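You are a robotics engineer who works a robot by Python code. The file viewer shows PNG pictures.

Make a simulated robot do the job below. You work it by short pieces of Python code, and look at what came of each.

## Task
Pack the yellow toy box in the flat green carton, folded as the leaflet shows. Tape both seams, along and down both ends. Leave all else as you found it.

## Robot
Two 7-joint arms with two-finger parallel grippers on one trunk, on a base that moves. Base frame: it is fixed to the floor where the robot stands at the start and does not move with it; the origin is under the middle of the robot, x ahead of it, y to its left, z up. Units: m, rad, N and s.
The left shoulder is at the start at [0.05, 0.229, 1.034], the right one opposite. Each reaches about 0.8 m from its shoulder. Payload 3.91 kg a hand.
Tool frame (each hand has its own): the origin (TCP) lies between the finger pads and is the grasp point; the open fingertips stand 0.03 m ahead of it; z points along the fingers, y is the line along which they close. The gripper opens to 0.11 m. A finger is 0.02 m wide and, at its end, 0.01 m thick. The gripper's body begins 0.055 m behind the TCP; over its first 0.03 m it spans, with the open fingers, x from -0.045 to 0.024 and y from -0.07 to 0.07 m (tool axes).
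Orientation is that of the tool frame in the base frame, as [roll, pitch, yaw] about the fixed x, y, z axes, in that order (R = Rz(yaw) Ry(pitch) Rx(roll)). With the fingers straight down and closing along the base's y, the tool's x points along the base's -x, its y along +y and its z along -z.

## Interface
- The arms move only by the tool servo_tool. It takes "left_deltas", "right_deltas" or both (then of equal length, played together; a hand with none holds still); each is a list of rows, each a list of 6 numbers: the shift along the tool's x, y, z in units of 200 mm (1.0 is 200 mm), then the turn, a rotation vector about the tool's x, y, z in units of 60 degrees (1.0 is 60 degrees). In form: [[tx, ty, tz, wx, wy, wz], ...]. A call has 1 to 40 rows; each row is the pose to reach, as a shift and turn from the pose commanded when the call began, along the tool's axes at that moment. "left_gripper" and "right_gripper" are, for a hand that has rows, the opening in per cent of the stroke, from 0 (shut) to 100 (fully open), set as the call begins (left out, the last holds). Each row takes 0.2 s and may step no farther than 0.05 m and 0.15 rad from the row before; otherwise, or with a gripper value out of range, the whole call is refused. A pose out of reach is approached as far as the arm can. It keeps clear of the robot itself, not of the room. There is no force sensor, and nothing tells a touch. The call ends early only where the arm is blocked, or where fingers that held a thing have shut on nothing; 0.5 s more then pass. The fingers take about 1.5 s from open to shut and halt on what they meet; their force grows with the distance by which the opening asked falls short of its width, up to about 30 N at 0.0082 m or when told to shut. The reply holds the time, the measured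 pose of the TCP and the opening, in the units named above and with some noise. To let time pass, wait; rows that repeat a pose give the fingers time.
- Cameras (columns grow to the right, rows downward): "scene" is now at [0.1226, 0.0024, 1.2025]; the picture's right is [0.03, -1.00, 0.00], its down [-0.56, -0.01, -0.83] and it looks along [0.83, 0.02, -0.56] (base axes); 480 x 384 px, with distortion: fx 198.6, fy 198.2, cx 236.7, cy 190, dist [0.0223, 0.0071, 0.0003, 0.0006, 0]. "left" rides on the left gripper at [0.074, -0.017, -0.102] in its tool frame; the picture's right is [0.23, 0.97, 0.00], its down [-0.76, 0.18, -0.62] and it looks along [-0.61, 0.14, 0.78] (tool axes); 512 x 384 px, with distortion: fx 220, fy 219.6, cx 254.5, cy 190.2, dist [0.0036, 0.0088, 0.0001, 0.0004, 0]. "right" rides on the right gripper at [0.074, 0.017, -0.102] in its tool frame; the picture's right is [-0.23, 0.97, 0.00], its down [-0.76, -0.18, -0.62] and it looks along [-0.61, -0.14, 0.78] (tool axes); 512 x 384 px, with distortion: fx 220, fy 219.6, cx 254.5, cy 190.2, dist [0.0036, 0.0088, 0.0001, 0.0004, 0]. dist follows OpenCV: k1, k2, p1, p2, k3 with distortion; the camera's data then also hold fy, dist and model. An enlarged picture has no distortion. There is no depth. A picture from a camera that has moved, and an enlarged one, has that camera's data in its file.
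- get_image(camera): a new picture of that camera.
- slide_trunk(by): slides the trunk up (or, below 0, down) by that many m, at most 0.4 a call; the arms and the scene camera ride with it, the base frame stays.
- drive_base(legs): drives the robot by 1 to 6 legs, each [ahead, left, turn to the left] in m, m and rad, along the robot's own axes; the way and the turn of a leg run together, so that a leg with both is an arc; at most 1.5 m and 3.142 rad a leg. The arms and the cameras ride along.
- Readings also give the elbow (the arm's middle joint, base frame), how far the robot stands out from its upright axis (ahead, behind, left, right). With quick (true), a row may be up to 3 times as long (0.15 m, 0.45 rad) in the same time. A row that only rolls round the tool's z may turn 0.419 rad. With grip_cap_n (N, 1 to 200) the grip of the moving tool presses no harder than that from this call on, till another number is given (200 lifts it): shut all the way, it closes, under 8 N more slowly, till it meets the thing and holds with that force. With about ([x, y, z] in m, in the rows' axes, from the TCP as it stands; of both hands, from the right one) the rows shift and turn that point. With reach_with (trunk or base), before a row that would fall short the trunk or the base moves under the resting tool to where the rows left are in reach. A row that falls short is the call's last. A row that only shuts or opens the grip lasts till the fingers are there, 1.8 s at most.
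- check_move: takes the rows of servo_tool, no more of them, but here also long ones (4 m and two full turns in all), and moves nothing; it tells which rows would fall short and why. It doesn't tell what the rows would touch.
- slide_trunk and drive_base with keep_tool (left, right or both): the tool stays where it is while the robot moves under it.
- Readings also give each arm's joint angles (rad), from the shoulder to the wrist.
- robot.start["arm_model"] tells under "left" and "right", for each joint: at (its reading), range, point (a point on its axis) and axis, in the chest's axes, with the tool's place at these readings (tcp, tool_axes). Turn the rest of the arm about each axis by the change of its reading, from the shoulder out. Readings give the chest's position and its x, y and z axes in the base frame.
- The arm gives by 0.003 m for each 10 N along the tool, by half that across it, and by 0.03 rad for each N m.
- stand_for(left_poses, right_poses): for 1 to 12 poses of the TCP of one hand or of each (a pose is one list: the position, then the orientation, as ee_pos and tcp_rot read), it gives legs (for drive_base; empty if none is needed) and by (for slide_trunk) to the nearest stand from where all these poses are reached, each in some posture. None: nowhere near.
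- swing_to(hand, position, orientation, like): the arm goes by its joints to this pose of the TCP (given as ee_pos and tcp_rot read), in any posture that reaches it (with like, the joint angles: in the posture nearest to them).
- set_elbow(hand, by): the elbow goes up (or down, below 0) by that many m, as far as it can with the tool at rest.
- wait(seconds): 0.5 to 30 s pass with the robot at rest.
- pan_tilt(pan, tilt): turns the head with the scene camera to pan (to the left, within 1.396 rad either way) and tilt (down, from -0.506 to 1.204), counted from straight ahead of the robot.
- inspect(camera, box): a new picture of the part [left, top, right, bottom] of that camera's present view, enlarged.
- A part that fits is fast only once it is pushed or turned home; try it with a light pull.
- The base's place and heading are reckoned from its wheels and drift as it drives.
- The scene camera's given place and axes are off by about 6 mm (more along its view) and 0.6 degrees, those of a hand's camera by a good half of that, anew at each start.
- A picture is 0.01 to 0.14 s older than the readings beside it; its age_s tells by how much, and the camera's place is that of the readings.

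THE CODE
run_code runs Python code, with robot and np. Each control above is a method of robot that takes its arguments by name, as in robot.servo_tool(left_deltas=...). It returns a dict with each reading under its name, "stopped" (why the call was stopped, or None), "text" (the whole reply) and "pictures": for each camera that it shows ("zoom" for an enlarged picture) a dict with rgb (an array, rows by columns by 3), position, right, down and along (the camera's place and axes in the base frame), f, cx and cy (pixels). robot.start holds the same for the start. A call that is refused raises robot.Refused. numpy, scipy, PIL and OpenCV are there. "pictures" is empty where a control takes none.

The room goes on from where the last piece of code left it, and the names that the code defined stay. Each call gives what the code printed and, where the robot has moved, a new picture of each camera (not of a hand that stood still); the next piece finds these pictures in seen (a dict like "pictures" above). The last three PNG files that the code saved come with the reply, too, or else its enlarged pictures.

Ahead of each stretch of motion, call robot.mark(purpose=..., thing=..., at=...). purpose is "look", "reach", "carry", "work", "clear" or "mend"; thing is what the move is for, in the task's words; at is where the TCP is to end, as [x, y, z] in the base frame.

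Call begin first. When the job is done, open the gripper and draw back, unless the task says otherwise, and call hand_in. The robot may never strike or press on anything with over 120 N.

Request:
begin()

```text
The code runs in /workdir/runs/start0.
time: 0.0
left_ee_pos: [0.4185, 0.201, 1.0304]
left_tcp_rot: [-3.141, 0.0, -3.141]
left_opening: 0.1104
left_joint angles: [1.772, 0.777, -1.222, 1.789, 1.84, -2.011, 1.098]
left_elbow: [0.2777, 0.433, 1.0842]
right_ee_pos: [0.3354, -0.11, 1.0589]
right_tcp_rot: [-3.141, -0.001, 3.141]
right_opening: 0.11
right_joint angles: [1.829, 0.553, -1.119, 1.948, -1.11, 2.011, -1.59]
right_elbow: [0.3137, -0.3792, 1.1129]
trunk travel left (down, up): [-0.254, 0.249]
robot x, y, heading: [0.0021, -0.002, -0.003]
stands out: [0.464, 0.295, 0.502, 0.444]
chest position: [0.0006, -0.0007, 1.0333]
chest axes: [[1.0, 0.0, 0.0], [0.0, 1.0, 0.0], [0.0, 0.0, 1.0]]
head pan, tilt: [0.026, 0.597]
at 0 s; pictures: scene, right, left
```

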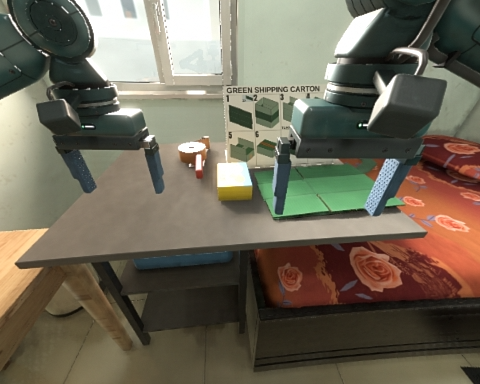

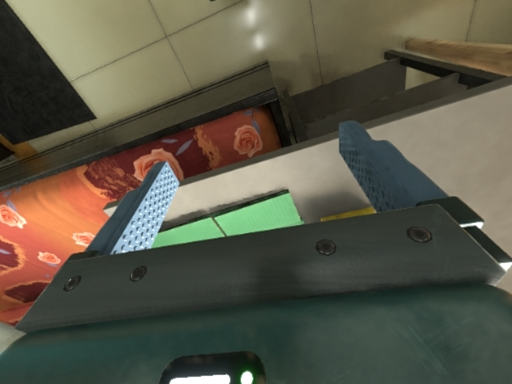

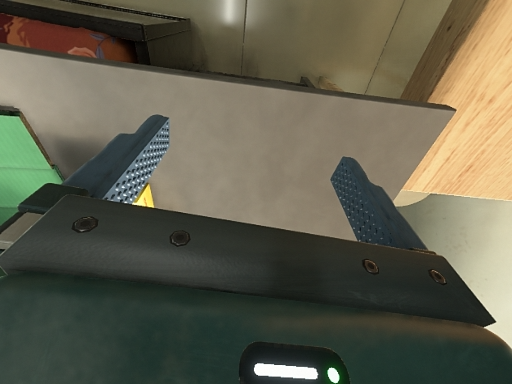

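```python
print(robot.start.keys())
print(robot.start['text'])
print(robot.start['arm_model'])
from PIL import Image
r=robot.inspect(camera='scene', box=[215,78,335,174])
print(r['text'])
Image.fromarray(r['pictures']['zoom']['rgb']).save('a.png')
r=robot.inspect(camera='scene', box=[160,120,280,216])
Image.fromarray(r['pictures']['zoom']['rgb']).save('b.png')
r=robot.inspect(camera='scene', box=[245,130,415,266])
Image.fromarray(r['pictures']['zoom']['rgb']).save('c.png')
print({k:v for k,v in r['pictures']['zoom'].items() if k!='rgb'}, r['pictures']['zoom']['rgb'].shape)
```

```text
dict_keys(['stopped', 'text', 'time', 'left_ee_pos', 'left_tcp_rot', 'left_opening', 'left_joint angles', 'left_elbow', 'right_ee_pos', 'right_tcp_rot', 'right_opening', 'right_joint angles', 'right_elbow', 'trunk travel left (down, up)', 'robot x, y, heading', 'stands out', 'chest position', 'chest axes', 'head pan, tilt', 'pictures', 'arm_model'])
time: 0.0
left_ee_pos: [0.4185, 0.201, 1.0304]
left_tcp_rot: [-3.141, 0.0, -3.141]
left_opening: 0.1104
left_joint angles: [1.772, 0.777, -1.222, 1.789, 1.84, -2.011, 1.098]
left_elbow: [0.2777, 0.433, 1.0842]
right_ee_pos: [0.3354, -0.11, 1.0589]
right_tcp_rot: [-3.141, -0.001, 3.141]
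right_opening: 0.11
right_joint angles: [1.829, 0.553, -1.119, 1.948, -1.11, 2.011, -1.59]
right_elbow: [0.3137, -0.3792, 1.1129]
trunk travel left (down, up): [-0.254, 0.249]
robot x, y, heading: [0.0021, -0.002, -0.003]
stands out: [0.464, 0.295, 0.502, 0.444]
chest position: [0.0006, -0.0007, 1.0333]
chest axes: [[1.0, 0.0, 0.0], [0.0, 1.0, 0.0], [0.0, 0.0, 1.0]]
head pan, tilt: [0.026, 0.597]
{'left': {'at': [1.77221, 0.77667, -1.22138, 1.78844, 1.83975, -2.0101, 1.09816], 'range': [[-1.15192, 2.96706], [-0.40143, 2.56563], [-2.56563, 2.56563], [0.03491, 2.51327], [-2.86234, 2.86234], [-2.00713, 2.00713], [-3.00197, 3.00197]], 'point': [[0.05, 0.1646, 0.0], [0.05, 0.229, 0.0], [0.115, 0.2942, 0.0133], [0.2782, 0.4329, 0.0536], [0.3339, 0.3663, 0.0992], [0.418, 0.202, 0.1859], [0.418, 0.2019, 0.131]], 'axis': [[0.0, -1.0, 0.0], [-0.2, 0.0, 0.9798], [-0.6988, -0.7009, -0.1426], [0.423, -0.2442, -0.8726], [-0.4122, 0.8057, -0.4253], [-0.8903, -0.4554, 0.0003], [0.0002, 0.0001, 1.0]], 'slides': [False, False, False, False, False, False, False], 'tcp': [0.4179, 0.2019, -0.004], 'tool_axes': [[-1.0, -0.0001, 0.0002], [-0.0001, 1.0, -0.0001], [-0.0002, -0.0001, -1.0]]}, 'right': {'at': [1.8298, 0.55362, -1.11823, 1.94814, -1.10933, 2.00992, -1.59017], 'range': [[-1.15192, 2.96706], [-0.40143, 2.56563], [-2.56563, 2.56563], [0.03491, 2.51327], [-2.86234, 2.86234], [-2.00713, 2.00713], [-3.00197, 3.00197]], 'point': [[0.05, -0.1646, 0.0], [0.05, -0.229, 0.0], [0.1265, -0.2779, 0.0203], [0.3118, -0.3767, 0.0784], [0.3313, -0.294, 0.1273], [0.335, -0.1094, 0.214], [0.335, -0.1094, 0.159]], 'axis': [[0.0, -1.0, 0.0], [0.2561, 0.0, -0.9666], [0.8222, -0.5258, 0.2179], [-0.4526, -0.3719, 0.8105], [0.018, 0.9049, 0.4252], [-0.9998, 0.0197, 0.0002], [-0.0002, 0.0001, -1.0]], 'slides':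 [False, False, False, False, False, False, False], 'tcp': [0.335, -0.1094, 0.024], 'tool_axes': [[-1.0, 0.0003, 0.0002], [0.0003, 1.0, 0.0001], [-0.0002, 0.0001, -1.0]]}}
4.02 times; it has an f, cx and cy of its own
{'position': array([0.1226, 0.0024, 1.2025]), 'right': array([ 0.0258, -0.9997,  0.    ]), 'down': array([-0.5625, -0.0145, -0.8267]), 'along': array([ 0.8264,  0.0213, -0.5627]), 'f': 561.4, 'cx': -18.2, 'cy': 169.5, 'age_s': 0.035} (384, 480, 3)
at 0 s; pictures: a.png, b.png, c.png
```

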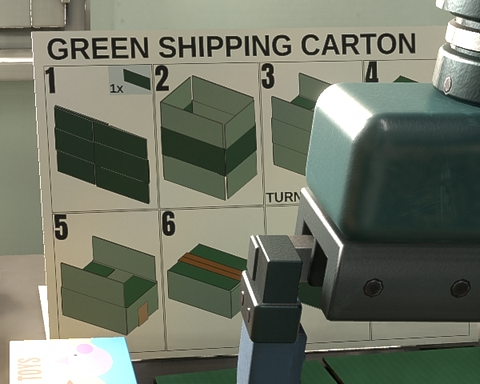

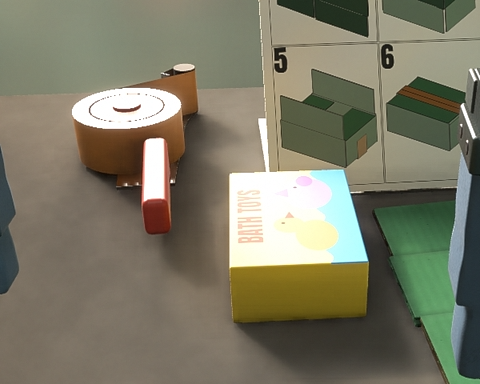

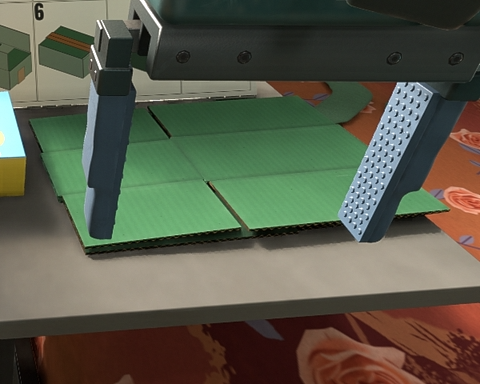

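```python
import cv2, numpy as np
from scipy.spatial.transform import Rotation as Rot, Slerp
from PIL import Image, ImageDraw
np.set_printoptions(precision=4, suppress=True)
P0=robot.start['pictures']
for k,v in P0.items(): print(k,{a:b for a,b in v.items() if a!='rgb'})
def ray(p,u,v):
    fx=p.get('fx',p['f']); fy=p.get('fy',p['f'])
    if p.get('dist') is not None:
        K=np.array([[fx,0,p['cx']],[0,fy,p['cy']],[0,0,1.]])
        x,y=cv2.undistortPoints(np.array([[[u,v]]],float),K,np.array(p['dist'],float))[0,0]
    else: x,y=(u-p['cx'])/fx,(v-p['cy'])/fy
    d=x*np.array(p['right'])+y*np.array(p['down'])+np.array(p['along'])
    return np.array(p['position'],float),d/np.linalg.norm(d)
def onz(p,u,v,z):
    o,d=ray(p,u,v); return o+d*(z-o[2])/d[2]
def proj(p,X):
    X=np.atleast_2d(np.array(X,float))-np.array(p['position'])
    M=np.array([p['right'],p['down'],p['along']],float)
    c=X@M.T
    fx=p.get('fx',p['f']); fy=p.get('fy',p['f'])
    K=np.array([[fx,0,p['cx']],[0,fy,p['cy']],[0,0,1.]])
    d=np.array(p['dist'],float) if p.get('dist') is not None else np.zeros(5)
    return cv2.projectPoints(c,np.zeros(3),np.zeros(3),K,d)[0][:,0,:]
def tri(*obs):
    A=np.zeros((3,3));b=np.zeros(3);rs=[]
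    for p,u,v in obs:
        o,d=ray(p,u,v);M=np.eye(3)-np.outer(d,d);A+=M;b+=M@o;rs.append((o,M))
    X=np.linalg.solve(A,b)
    return X,[round(float(np.linalg.norm(M@(X-o))),4) for o,M in rs]
def zoom(cam,box,name=None,sc=2):
    p=robot.inspect(camera=cam,box=[int(x) for x in box])['pictures']['zoom']
    if name: save(p,name,sc)
    return p
def save(p,name,sc=2):
    im=Image.fromarray(p['rgb']); im=im.resize((im.width*sc,im.height*sc),Image.LANCZOS); im.save(name)
save(P0['scene'],'a.png');save(P0['left'],'b.png');save(P0['right'],'c.png')
```

```text
scene {'position': array([0.1226, 0.0024, 1.2025]), 'right': array([ 0.0258, -0.9997,  0.    ]), 'down': array([-0.5625, -0.0145, -0.8267]), 'along': array([ 0.8264,  0.0213, -0.5627]), 'f': 198.6, 'cx': 236.7, 'cy': 190.0, 'fy': 198.2, 'dist': array([0.0223, 0.0071, 0.0003, 0.0006, 0.    ]), 'model': 'radial', 'age_s': 0.035}
right {'position': array([ 0.2615, -0.0927,  1.1607]), 'right': array([ 0.2285,  0.9736, -0.0003]), 'down': array([ 0.7615, -0.1786,  0.6231]), 'along': array([ 0.6066, -0.1426, -0.7821]), 'f': 220.0, 'cx': 254.5, 'cy': 190.2, 'fy': 219.6, 'dist': array([0.0036, 0.0088, 0.0001, 0.0004, 0.    ]), 'model': 'radial', 'age_s': 0.037}
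left {'position': array([0.344 , 0.1851, 1.1312]), 'right': array([-0.2267,  0.9739,  0.0003]), 'down': array([0.7622, 0.1773, 0.6226]), 'along': array([ 0.6063,  0.1414, -0.7826]), 'f': 220.0, 'cx': 254.5, 'cy': 190.2, 'fy': 219.6, 'dist': array([0.0036, 0.0088, 0.0001, 0.0004, 0.    ]), 'model': 'radial', 'age_s': 0.042}
at 0 s; pictures: a.png, b.png, c.png
```

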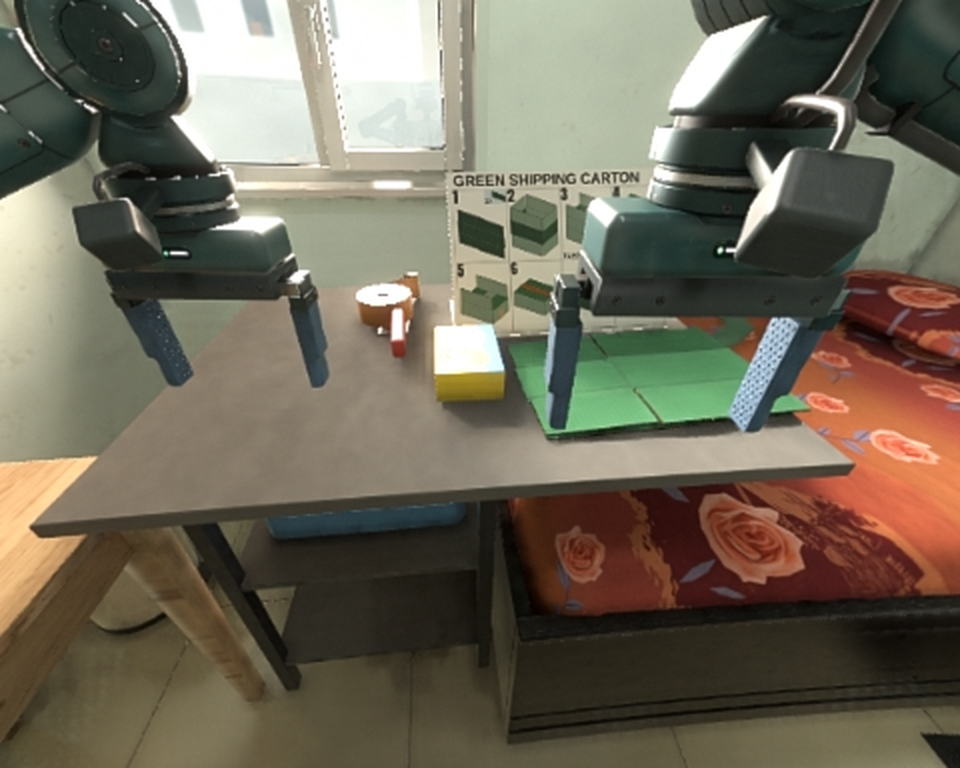

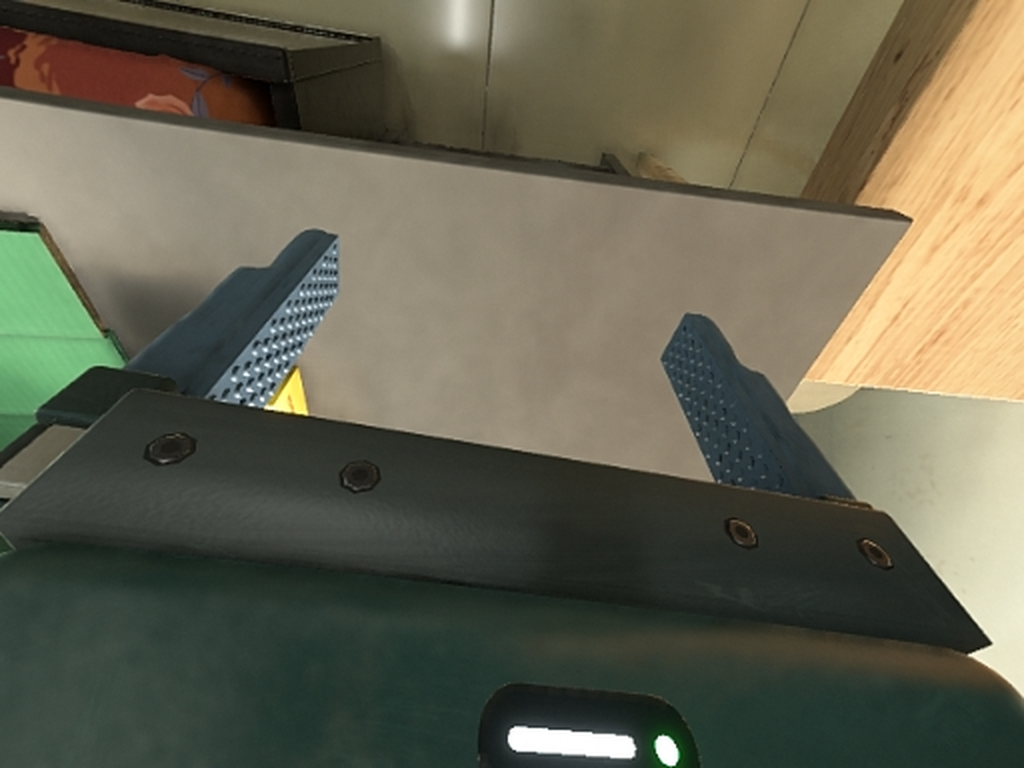

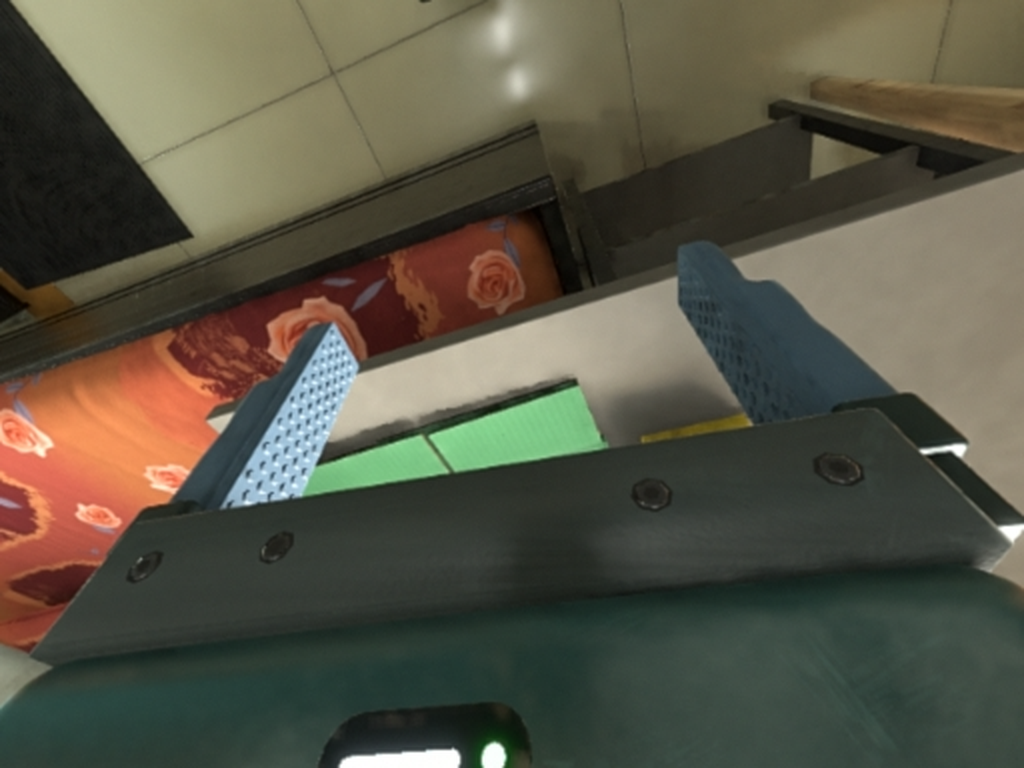

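```python
S,L,R_=P0['scene'],P0['left'],P0['right']
print('table near-left',tri((S,31/2,526/2),(L,912/2,220/2)))
print('table near-right',tri((S,853/2,464/2),(R_,207/2,420/2)))
print('carton near-left',tri((S,546/2,433/2),(R_,579/2,386/2),(L,39/2,232/2)))
print('carton slot',tri((S,661/2,422/2),(R_,424/2,435/2)))
z1=zoom('scene',[245,155,325,219+4],'a.png')
z2=zoom('scene',[325,150,415,222],'b.png')
z3=zoom('scene',[165,125,235,181],'c.png')
```

```text
table near-left (array([0.3808, 0.4696, 0.834 ]), [0.0012, 0.0012])
table near-right (array([ 0.4985, -0.4666,  0.8283]), [0.0026, 0.0026])
carton near-left (array([ 0.5177, -0.0856,  0.85  ]), [0.0027, 0.0054, 0.005])
carton slot (array([ 0.578 , -0.2614,  0.8222]), [0.0011, 0.0011])
at 0 s; pictures: a.png, b.png, c.png
```

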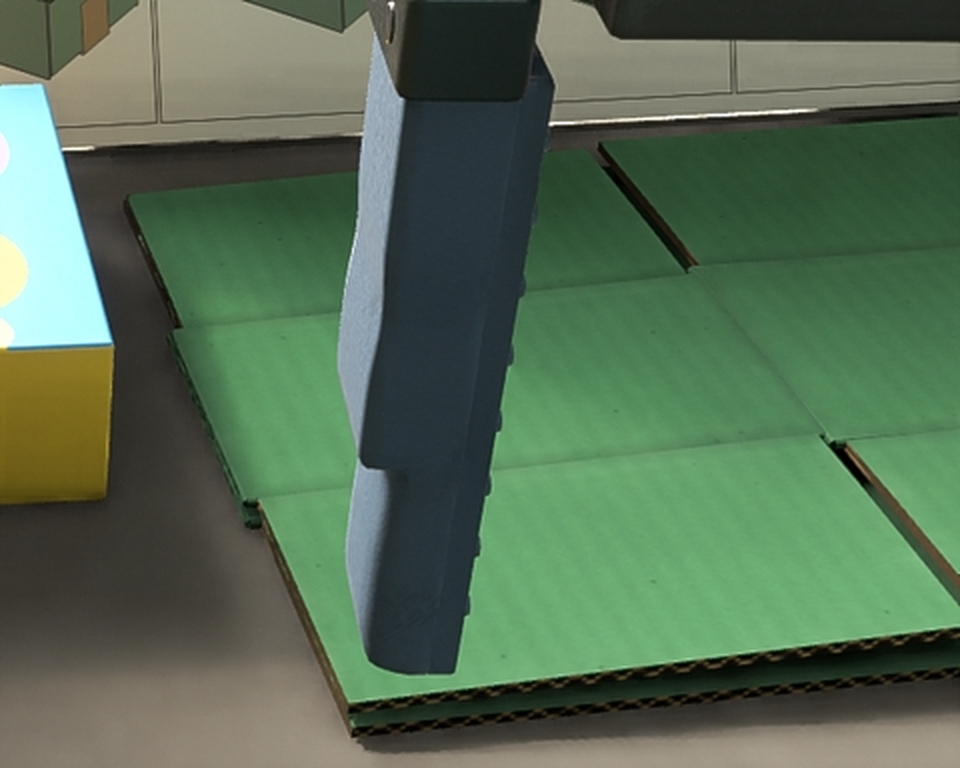

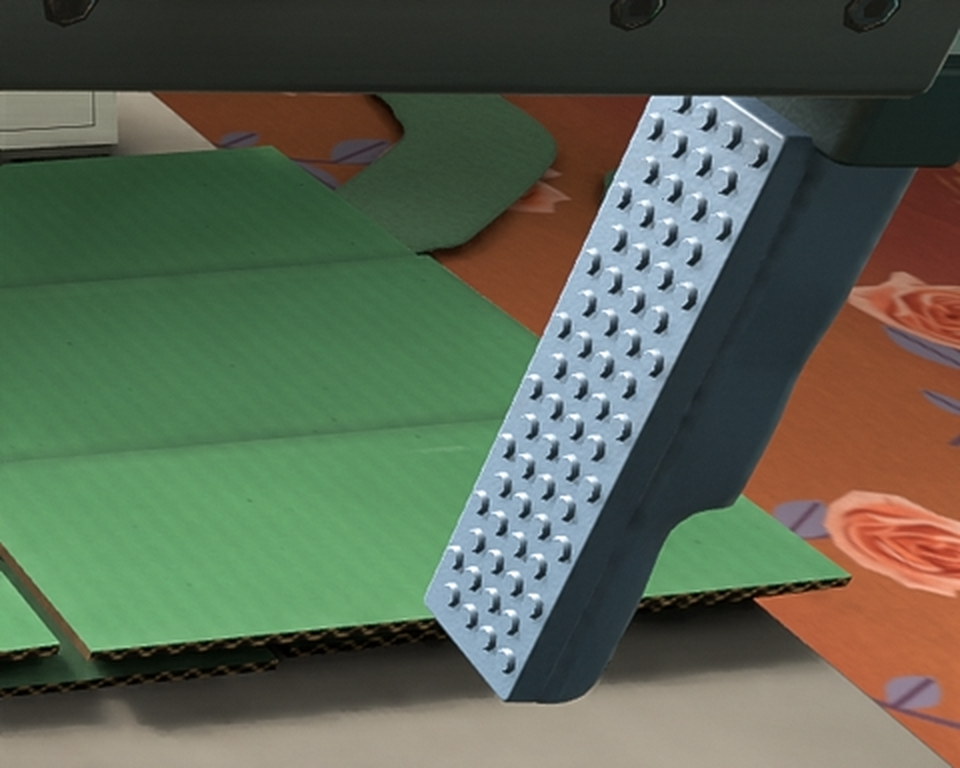

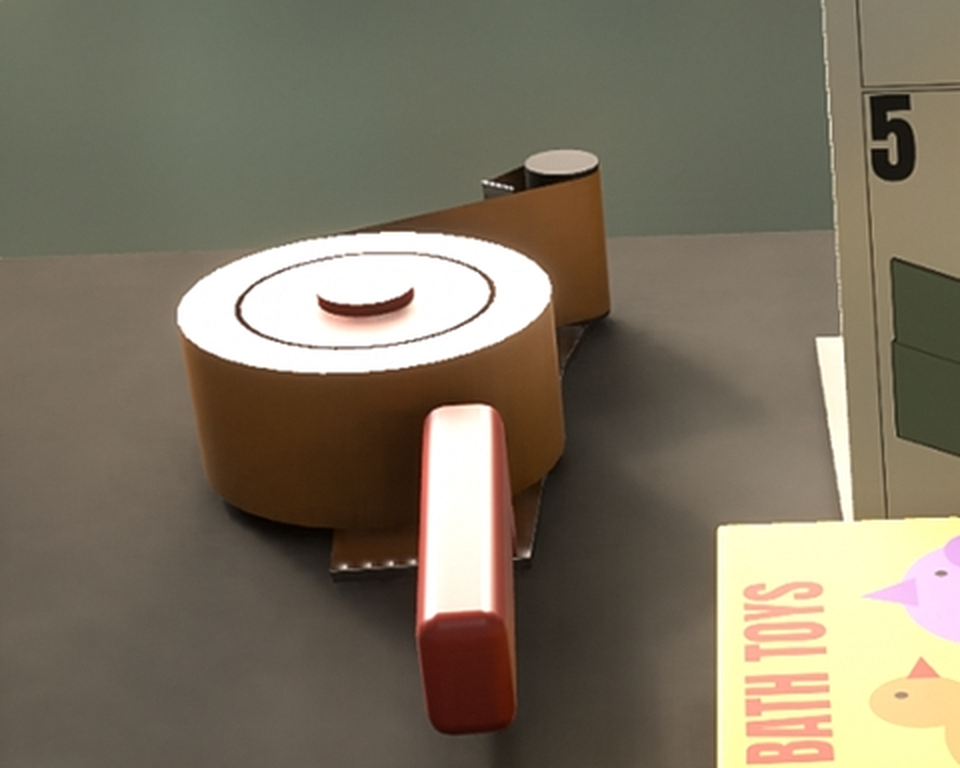

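```python
ZT=0.83
for n,(p,u,v) in dict(nl=(z1,348,704),cl1=(z1,245,500),cl2=(z1,172,332),fl=(z1,130,196),slotn=(z1,832,438),slotf=(z1,692,270),slotff=(z1,597,148),
   slotnn=(z2,75,648),nr=(z2,850,576),fr=(z2,272,146),crf=(z2,428,254)).items():
    print(n,onz(p,u/2,v/2,ZT+0.009))
print('tab',onz(S,31/2,526/2,ZT),onz(S,853/2,464/2,ZT),onz(z3,0,257/2,ZT),onz(z3,830/2,230/2,ZT),onz(z2,155/2,92/2,ZT),onz(z2,757/2,600/2,ZT))
print('leaflet',onz(z1,65/2,152/2,ZT),onz(z2,118/2,152/2,ZT))
print('toy',onz(z1,105/2,498/2,ZT))

AM=robot.start['arm_model']
def fk(side,q,frames=False):
    m=AM[side]; T=np.eye(4); pts=[]
    for i in range(7):
        a=np.array(m['axis'][i]);a=a/np.linalg.norm(a);p=np.array(m['point'][i])
        pts.append((T[:3,:3]@p+T[:3,3],T[:3,:3]@a))
        Rm=Rot.from_rotvec(a*(q[i]-m['at'][i])).as_matrix()
        E=np.eye(4);E[:3,:3]=Rm;E[:3,3]=p-Rm@p;T=T@E
    pos=T[:3,:3]@np.array(m['tcp'])+T[:3,3]; Rt=T[:3,:3]@np.array(m['tool_axes']).T
    return (pos,Rt,pts) if frames else (pos,Rt)
def RPY(r): return Rot.from_euler('xyz',r).as_matrix()
def rpy(R): return Rot.from_matrix(R).as_euler('xyz').tolist()
def unit(v): v=np.array(v,float); return v/np.linalg.norm(v)
def Rzy(z,y):
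    z=unit(z);y=np.array(y,float);y=unit(y-z*(y@z));return np.column_stack([np.cross(y,z),y,z])
def Rzx(z,x):
    z=unit(z);x=np.array(x,float);x=unit(x-z*(x@z));return np.column_stack([x,np.cross(z,x),z])
def rot(ax,deg): return Rot.from_rotvec(unit(ax)*np.radians(deg)).as_matrix()
ST=dict(robot.start)
CMD={s:(np.array(ST[s+'_ee_pos']),RPY(ST[s+'_tcp_rot'])) for s in('left','right')}
def meas(s): return np.array(ST[s+'_ee_pos']),RPY(ST[s+'_tcp_rot'])
def upd(r):
    for k,v in r.items():
        if k!='pictures': ST[k]=v
def rows_of(s,poses):
    p0,R0=CMD[s]
    return [list(R0.T@(p-p0)/0.2)+list(Rot.from_matrix(R0.T@R).as_rotvec()/np.radians(60)) for p,R in poses]
def show(sides=('left','right')):
    for s in sides:
        p,R=meas(s);pc,Rc=CMD[s]
        print(s,'p',p,'err mm',np.round((p-pc)*1e3,1),'rot err',np.round(np.degrees(Rot.from_matrix(R@Rc.T).as_rotvec()),1),'open',ST[s+'_opening'],'q',ST[s+'_joint angles'],'elb',ST[s+'_elbow'])
    print('t',ST['time'],'chest',ST['chest position'],'base',ST['robot x, y, heading'],'stopped',ST['stopped'])
def play(left=None,right=None,lg=None,rg=None,quiet=False,**kw):
    n=max(len(left or []),len(right or []))
    tr={}
    for s,t in(('left',left),('right',right)):
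        if t: tr[s]=list(t)+[t[-1]]*(n-len(t))
    i=0
    while i<n:
        a=dict(kw)
        for s in tr: a[s+'_deltas']=[[float(x) for x in r] for r in rows_of(s,tr[s][i:i+40])]
        if i==0:
            if lg is not None: a['left_gripper']=float(lg)
            if rg is not None: a['right_gripper']=float(rg)
        r=robot.servo_tool(**a);upd(r)
        if r['stopped']:
            print('STOPPED',r['text'])
            for s in tr: CMD[s]=meas(s)
            return False
        for s in tr: CMD[s]=tr[s][min(i+40,n)-1]
        i+=40
    if not quiet: show(tr.keys())
    return True
def seg(a,b,n=None,dl=0.035,da=0.12):
    (p0,R0),(p1,R1)=a,b;p0=np.array(p0,float);p1=np.array(p1,float)
    rv=Rot.from_matrix(R0.T@R1).as_rotvec()
    if n is None: n=max(1,int(np.ceil(max(np.linalg.norm(p1-p0)/dl,np.linalg.norm(rv)/da))))
    return [(p0+(p1-p0)*t,R0@Rot.from_rotvec(rv*t).as_matrix()) for t in np.arange(1,n+1)/n]
def path(s,*wps,dl=0.035,da=0.12,start=None):
    out=[];a=start or CMD[s]
    for b in wps: out+=seg(a,b,dl=dl,da=da);a=b
    return out
for s in('left','right'):
    p,R,pts=fk(s,np.zeros(7),True);print(s,p,'\n',R)
    for x in pts: print(x)
```

```text
nl [ 0.5275 -0.0856  0.839 ]
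cl1 [ 0.6084 -0.068   0.839 ]
cl2 [ 0.6922 -0.0534  0.839 ]
fl [ 0.7756 -0.0446  0.839 ]
slotn [ 0.6417 -0.2352  0.839 ]
slotf [ 0.7326 -0.2189  0.839 ]
slotff [ 0.8136 -0.2068  0.839 ]
slotnn [ 0.5594 -0.2494  0.839 ]
nr [ 0.5958 -0.4738  0.839 ]
fr [ 0.8557 -0.4292  0.839 ]
crf [ 0.774 -0.447  0.839]
tab [0.3837 0.4764 0.83  ] [ 0.4959 -0.4606  0.83  ] [1.0762 0.3899 0.83  ] [1.1117 0.0853 0.83  ] [ 0.9213 -0.4137  0.83  ] [ 0.5959 -0.4526  0.83  ]
leaflet [ 0.8229 -0.0243  0.83  ] [ 0.8671 -0.3786  0.83  ]
toy [ 0.6204 -0.0311  0.83  ]
left [ 0.05    0.229  -0.7999] 
 [[-1.      0.0002  0.    ]
 [ 0.0002  1.      0.0002]
 [-0.      0.0002 -1.    ]]
(array([0.05  , 0.1646, 0.    ]), array([ 0., -1.,  0.]))
(array([0.05 , 0.229, 0.   ]), array([ 1.    ,  0.    , -0.0001]))
(array([ 0.05 ,  0.229, -0.093]), array([ 0.0001, -0.    ,  1.    ]))
(array([ 0.07 ,  0.229, -0.31 ]), array([-0., -1., -0.]))
(array([ 0.0501,  0.229 , -0.4061]), array([-0., -0.,  1.]))
(array([ 0.05 ,  0.229, -0.61 ]), array([-0.0001, -1.    , -0.0001]))
(array([ 0.0501,  0.229 , -0.6649]), array([-0.    , -0.0002,  1.    ]))
right [ 0.0501 -0.229  -0.8   ] 
 [[-1.     -0.     -0.0001]
 [-0.      1.     -0.0001]
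 [ 0.0001 -0.0001 -1.    ]]
(array([ 0.05  , -0.1646,  0.    ]), array([ 0., -1.,  0.]))
(array([ 0.05 , -0.229,  0.   ]), array([-1.,  0.,  0.]))
(array([ 0.05 , -0.229, -0.093]), array([ 0.0001, -0.    , -1.    ]))
(array([ 0.07 , -0.229, -0.31 ]), array([ 0.0001, -1.    ,  0.    ]))
(array([ 0.05 , -0.229, -0.406]), array([-0.,  0., -1.]))
(array([ 0.0501, -0.229 , -0.61  ]), array([-0.    , -1.    ,  0.0001]))
(array([ 0.0501, -0.229 , -0.665 ]), array([-0.0001, -0.0001, -1.    ]))
at 0 s; pictures: none, as the robot has not moved
```

```python
print('bed front bottom',onz(S,510/2,742/2,0),onz(S,955/2,706/2,0))
print('table legs',onz(S,292/2,690/2,0),onz(S,484/2,667/2,0),'wood leg',onz(S,255/2,700/2,0))
for z in (0,0.2,0.3): print(z,onz(R_,212,0,z),onz(R_,0,0,z),onz(R_,100,0,z))
print('bed in right cam',onz(R_,536/2,122/2,0),onz(R_,0,333/2,0))
z4=zoom('right',[150,0,280,98],'a.png')
z5=zoom('scene',[220,85,300,149],'b.png')
z6=zoom('scene',[200,150,280,214],'c.png')
```

```text
bed front bottom [ 0.4248 -0.0727  0.    ] [ 0.5471 -1.1244  0.    ]
table legs [0.5094 0.4627 0.    ] [ 0.5663 -0.0133  0.    ] wood leg [ 0.4895  0.5439 -0.    ]
0 [ 0.1806 -0.2478  0.    ] [ 0.0091 -1.0546  0.    ] [ 0.0843 -0.6793  0.    ]
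0.2 [ 0.1946 -0.221   0.2   ] [ 0.0526 -0.8889  0.2   ] [ 0.1149 -0.5782  0.2   ]
0.3 [ 0.2015 -0.2077  0.3   ] [ 0.0743 -0.806   0.3   ] [ 0.1301 -0.5277  0.3   ]
bed in right cam [ 0.4369 -0.0707  0.    ] [ 0.626  -1.7763  0.    ]
at 0 s; pictures: a.png, b.png, c.png
```

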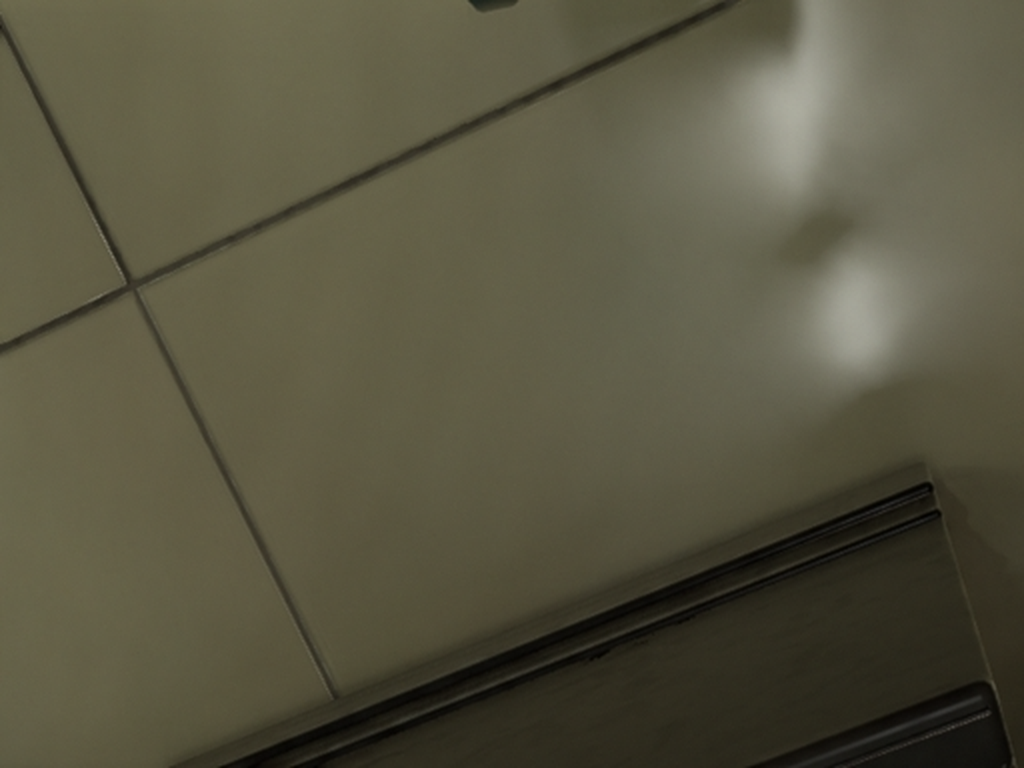

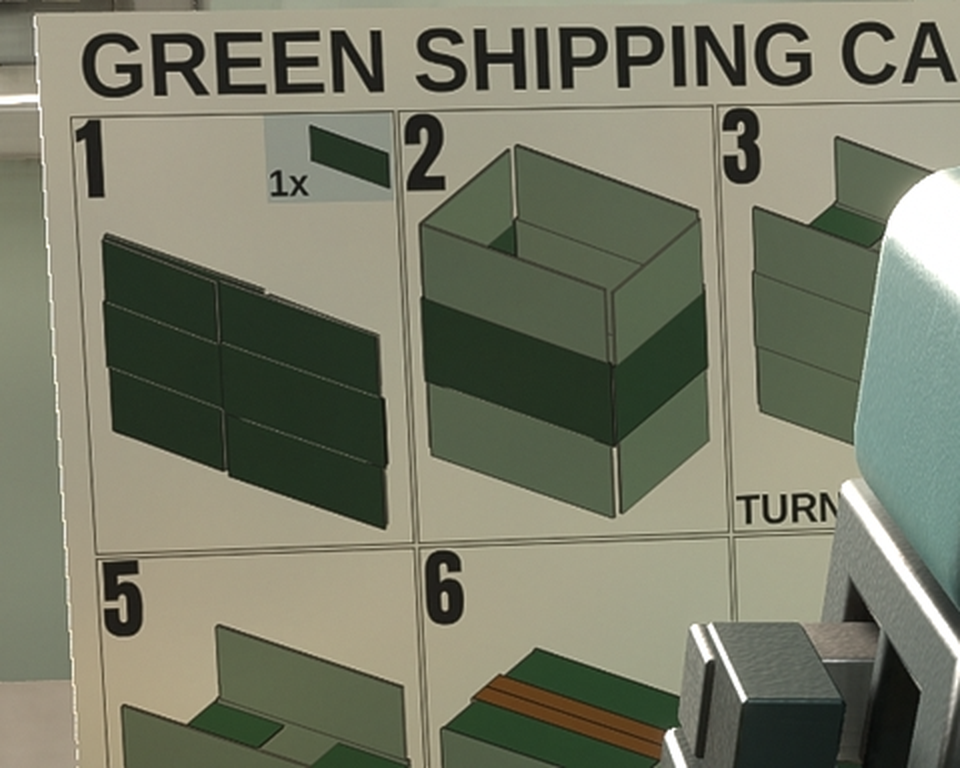

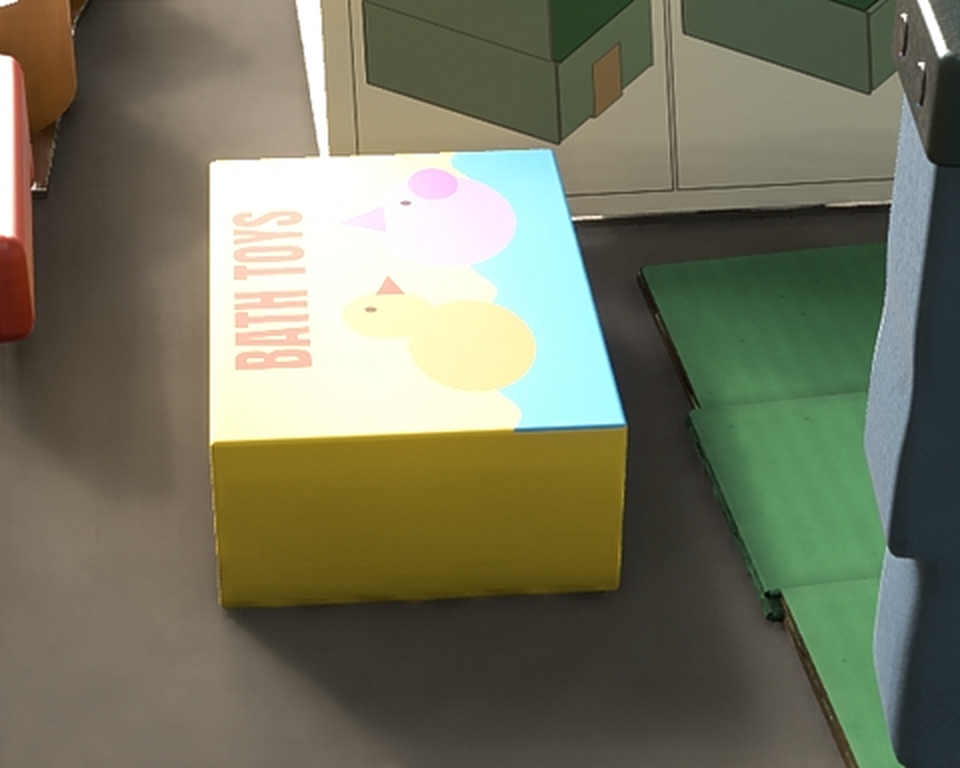

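```python
RD=Rzy([0,0,-1],[0,1,0])
tp=np.array([0.42,-0.43,1.02])
robot.mark(purpose='reach',thing='flat green carton',at=tp.tolist())
tr=path('right',(tp,rot([1,0,0],25)@rot([0,1,0],-20)@RD))
print(robot.check_move(right_deltas=[[float(x) for x in r] for r in rows_of('right',tr)])['text'])
play(right=tr)
z7=zoom('scene',[270,80,350,144],'a.png')
z8=zoom('scene',[215,75,350,183],'b.png')
z9=zoom('scene',[335,160,435,240],'c.png')
```

```text
every row is in reach
right p [ 0.4198 -0.4293  1.0182] err mm [-0.2  0.7 -1.8] rot err [0.  0.2 0.3] open 0.11 q [1.716, 1.501, -1.251, 1.677, -1.173, 1.585, -2.794] elb [0.0893, -0.5383, 1.0438]
t 2.5 chest [0.0005, 0.0001, 1.033] base [0.0021, -0.002, -0.003] stopped None
at 2 s; pictures: scene, right, a.png, b.png, c.png
```

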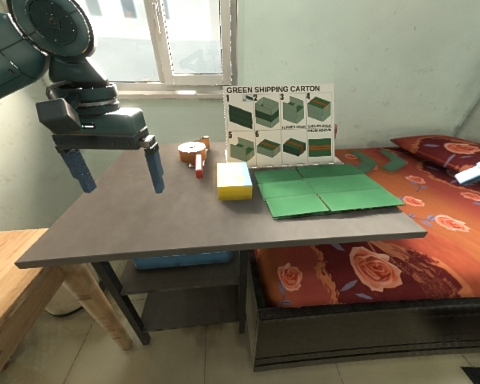

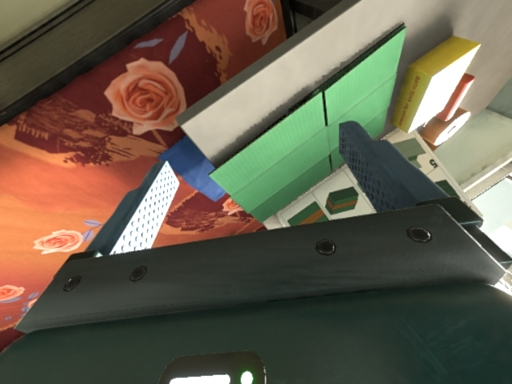

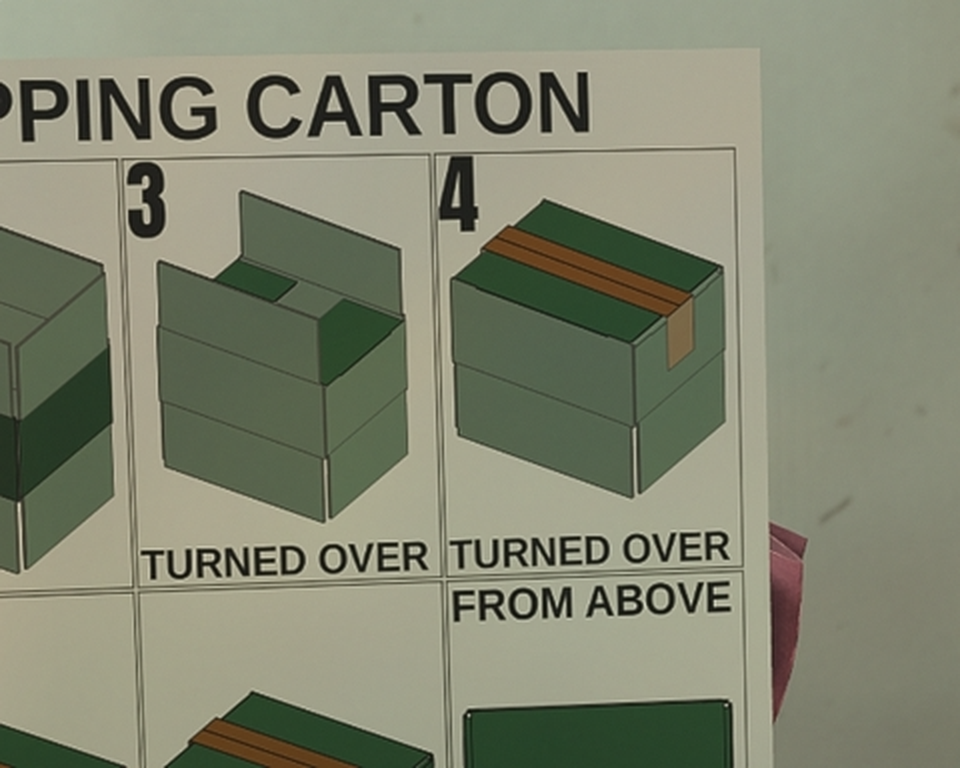

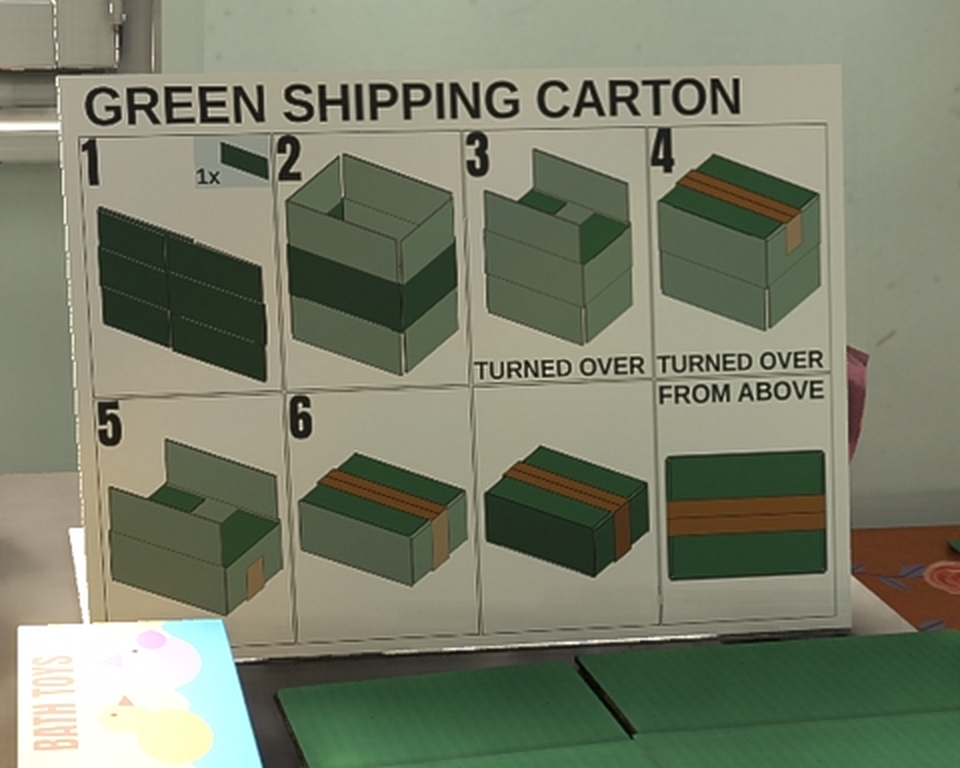

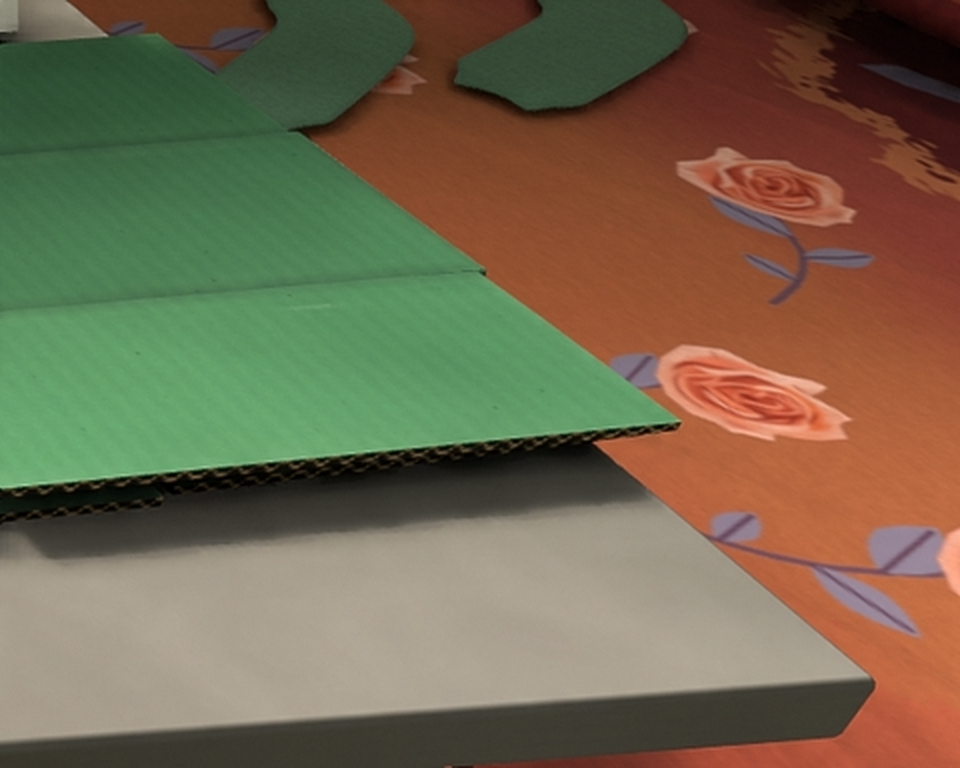

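```python
S1=seen['scene'];R1=seen['right']
r1=zoom('right',[165,105,295,203],'a.png')
r2=zoom('right',[270,60,370,135],'b.png')
r3=zoom('right',[330,15,510,150],'c.png')
```

```text
at 2 s; pictures: a.png, b.png, c.png
```

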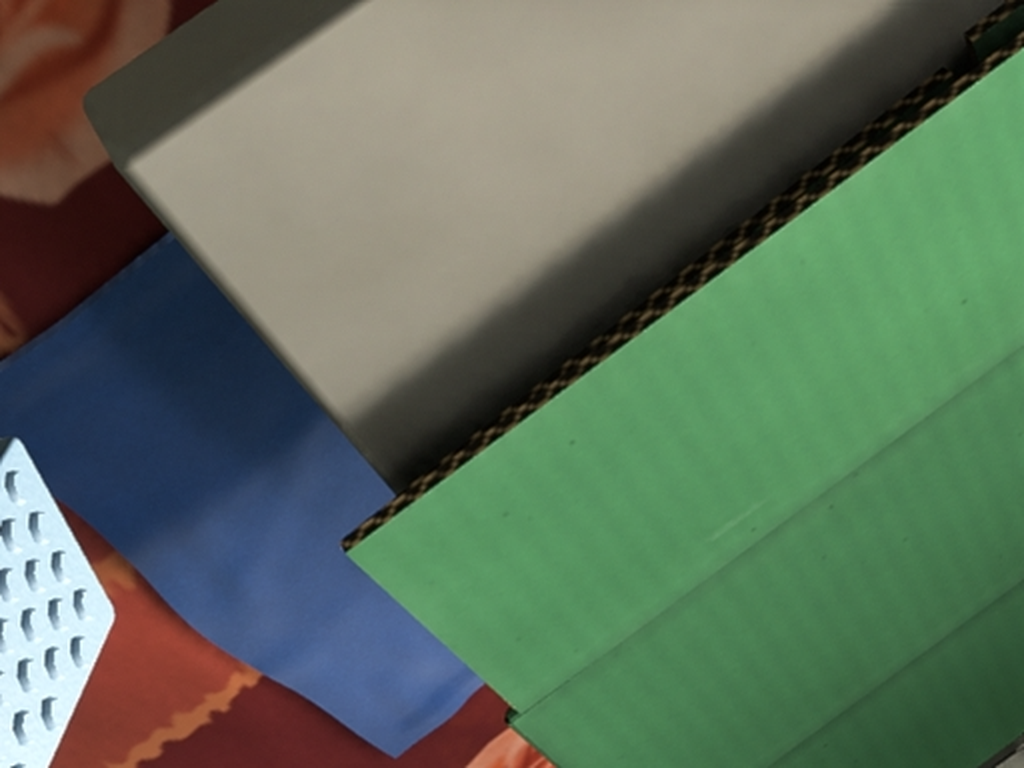

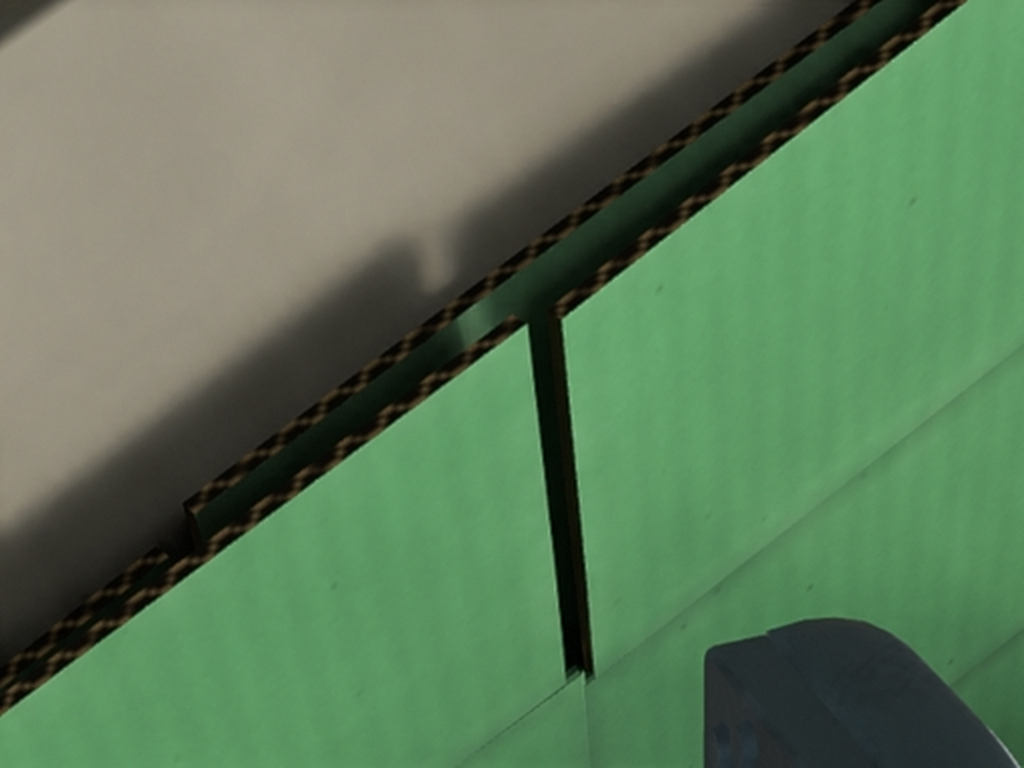

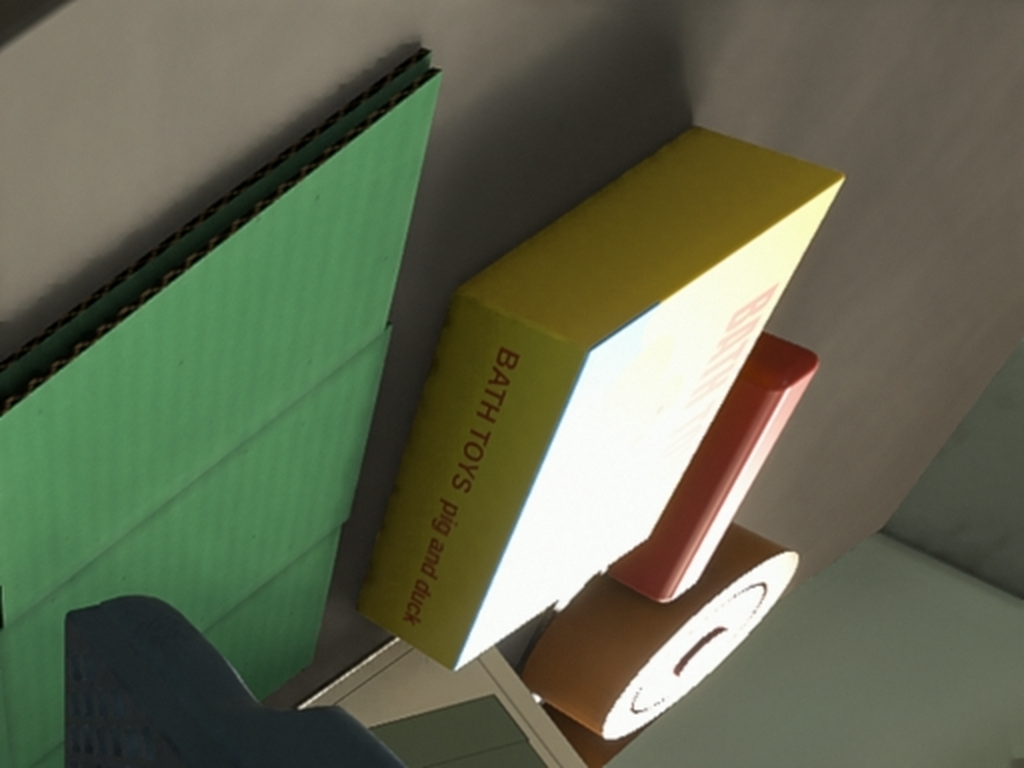

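```python
from scipy.optimize import least_squares
CAL={'scene':np.zeros(6),'left':np.zeros(6),'right':np.zeros(6)}
for p in (S,S1,z1,z2,z3,z5,z6,z7,z8,z9): p['cam']='scene'
for p in (R_,R1,r1,r2,r3,z4): p['cam']='right'
L['cam']='left'
def zoom(cam,box,name=None,sc=2):
    p=robot.inspect(camera=cam,box=[int(x) for x in box])['pictures']['zoom'];p['cam']=cam
    if name: save(p,name,sc)
    return p
def pic(cam,name=None,sc=2):
    r=robot.get_image(camera=cam);p=r['pictures'][cam];p['cam']=cam
    if name: save(p,name,sc)
    return p
def campose(p,cal=None):
    c=(cal or CAL)[p['cam']]
    M=np.array([p['right'],p['down'],p['along']],float).T
    U,_,Vt=np.linalg.svd(M);M=U@Vt
    return np.array(p['position'])+M@c[:3],M@Rot.from_rotvec(c[3:]).as_matrix()
def nrm(p,u,v):
    u=(u+.5)/2-.5;v=(v+.5)/2-.5   # coordinates are read in the 2x pictures
    fx=p['f']; fy=p.get('fy',p['f'])
    if p.get('dist') is not None:
        K=np.array([[fx,0,p['cx']],[0,fy,p['cy']],[0,0,1.]])
        return cv2.undistortPoints(np.array([[[u,v]]],float),K,np.array(p['dist'],float))[0,0]
    return np.array([(u-p['cx'])/fx,(v-p['cy'])/fy])
def ray(p,u,v):
    o,M=campose(p);x,y=nrm(p,u,v);return o,unit(M@[x,y,1])
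def proj(p,X):
    o,M=campose(p);c=(np.atleast_2d(np.array(X,float))-o)@M
    fx=p['f']; fy=p.get('fy',p['f'])
    K=np.array([[fx,0,p['cx']],[0,fy,p['cy']],[0,0,1.]])
    d=np.array(p['dist'],float) if p.get('dist') is not None else np.zeros(5)
    return (cv2.projectPoints(c,np.zeros(3),np.zeros(3),K,d)[0][:,0,:]+.5)*2-.5
l1=zoom('left',[0,80,180,215],'a.png')
l2=zoom('left',[310,90,470,210],'b.png')
z10=zoom('scene',[60,130,180,226],'c.png')
OBS=dict(tabNR=[(z9,874,681),(r1,126,166)],cNR=[(z9,681,423),(r1,348,550)],cRn=[(z9,486,271),(r1,511,723)],
 slotL=[(z2,90,650),(r2,528,322)],slotW=[(z2,57,646),(r2,562,319)],root=[(z1,820,435),(r2,594,678)],cNL=[(z1,348,704),(r3,442,72),(R_,579,386)],
 cNLb=[(z1,355,737),(r3,422,47)],botL=[(z9,161,494),(r2,196,513)],cLn=[(z1,243,500),(r3,391,327)],cLf=[(z1,172,331),(r3,347,520)],cFL=[(z1,130,196),(r3,313,663)],
 toyTNR=[(z6,626,425),(r3,588,351)],toyTNL=[(z6,212,442),(r3,845,177)],toyTFR=[(z6,555,150),(r3,455,669)],toyBNR=[(z6,619,590),(r3,456,290)],toyBNL=[(z6,220,607),(r3,695,126)])
for k,o in OBS.items(): print(k,*tri(*o))
print(tri((z3,420,620),(r3,818,358)),tri((z3,510,617),(r3,785,388)),tri((z3,365,293),(r3,703,652)),tri((r3,883,530),(S,245,290)))
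```

```text
tabNR [ 0.4899 -0.4553  0.8365] [0.0, 0.0]
cNR [ 0.5816 -0.4596  0.8498] [0.0001, 0.0001]
cRn [ 0.6645 -0.4505  0.8491] [0.0007, 0.0007]
slotL [ 0.5445 -0.2445  0.8512] [0.0002, 0.0002]
slotW [ 0.5478 -0.2375  0.8502] [0.0006, 0.0006]
root [ 0.6284 -0.2252  0.8504] [0.0008, 0.0008]
cNL [ 0.5224 -0.0863  0.8466] [0.0031, 0.001, 0.0037]
cNLb [ 0.5173 -0.0858  0.8386] [0.0005, 0.0005]
botL [ 0.5546 -0.2985  0.8414] [0.0002, 0.0002]
cLn [ 0.6039 -0.0665  0.8438] [0.001, 0.001]
cLf [ 0.6888 -0.0528  0.8432] [0.0013, 0.0013]
cFL [ 0.7688 -0.0438  0.8449] [0.0017, 0.0017]
toyTNR [ 0.6113 -0.0302  0.8877] [0.0007, 0.0007]
toyTNL [0.6016 0.07   0.8877] [0.0009, 0.0009]
toyTFR [ 0.7601 -0.015   0.8882] [0.0009, 0.0009]
toyBNR [ 0.6104 -0.0305  0.8385] [0.001, 0.001]
toyBNL [0.6016 0.0707 0.8374] [0.0007, 0.0007]
(array([0.7102, 0.1559, 0.8809]), [0.0002, 0.0002]) (array([0.7094, 0.1333, 0.8837]), [0.0013, 0.0013]) (array([0.8938, 0.2073, 0.893 ]), [0.0016, 0.0016]) (array([1.1055, 0.6249, 0.8139]), [0.0041, 0.0041])
at 2 s; pictures: a.png, b.png, c.png
```

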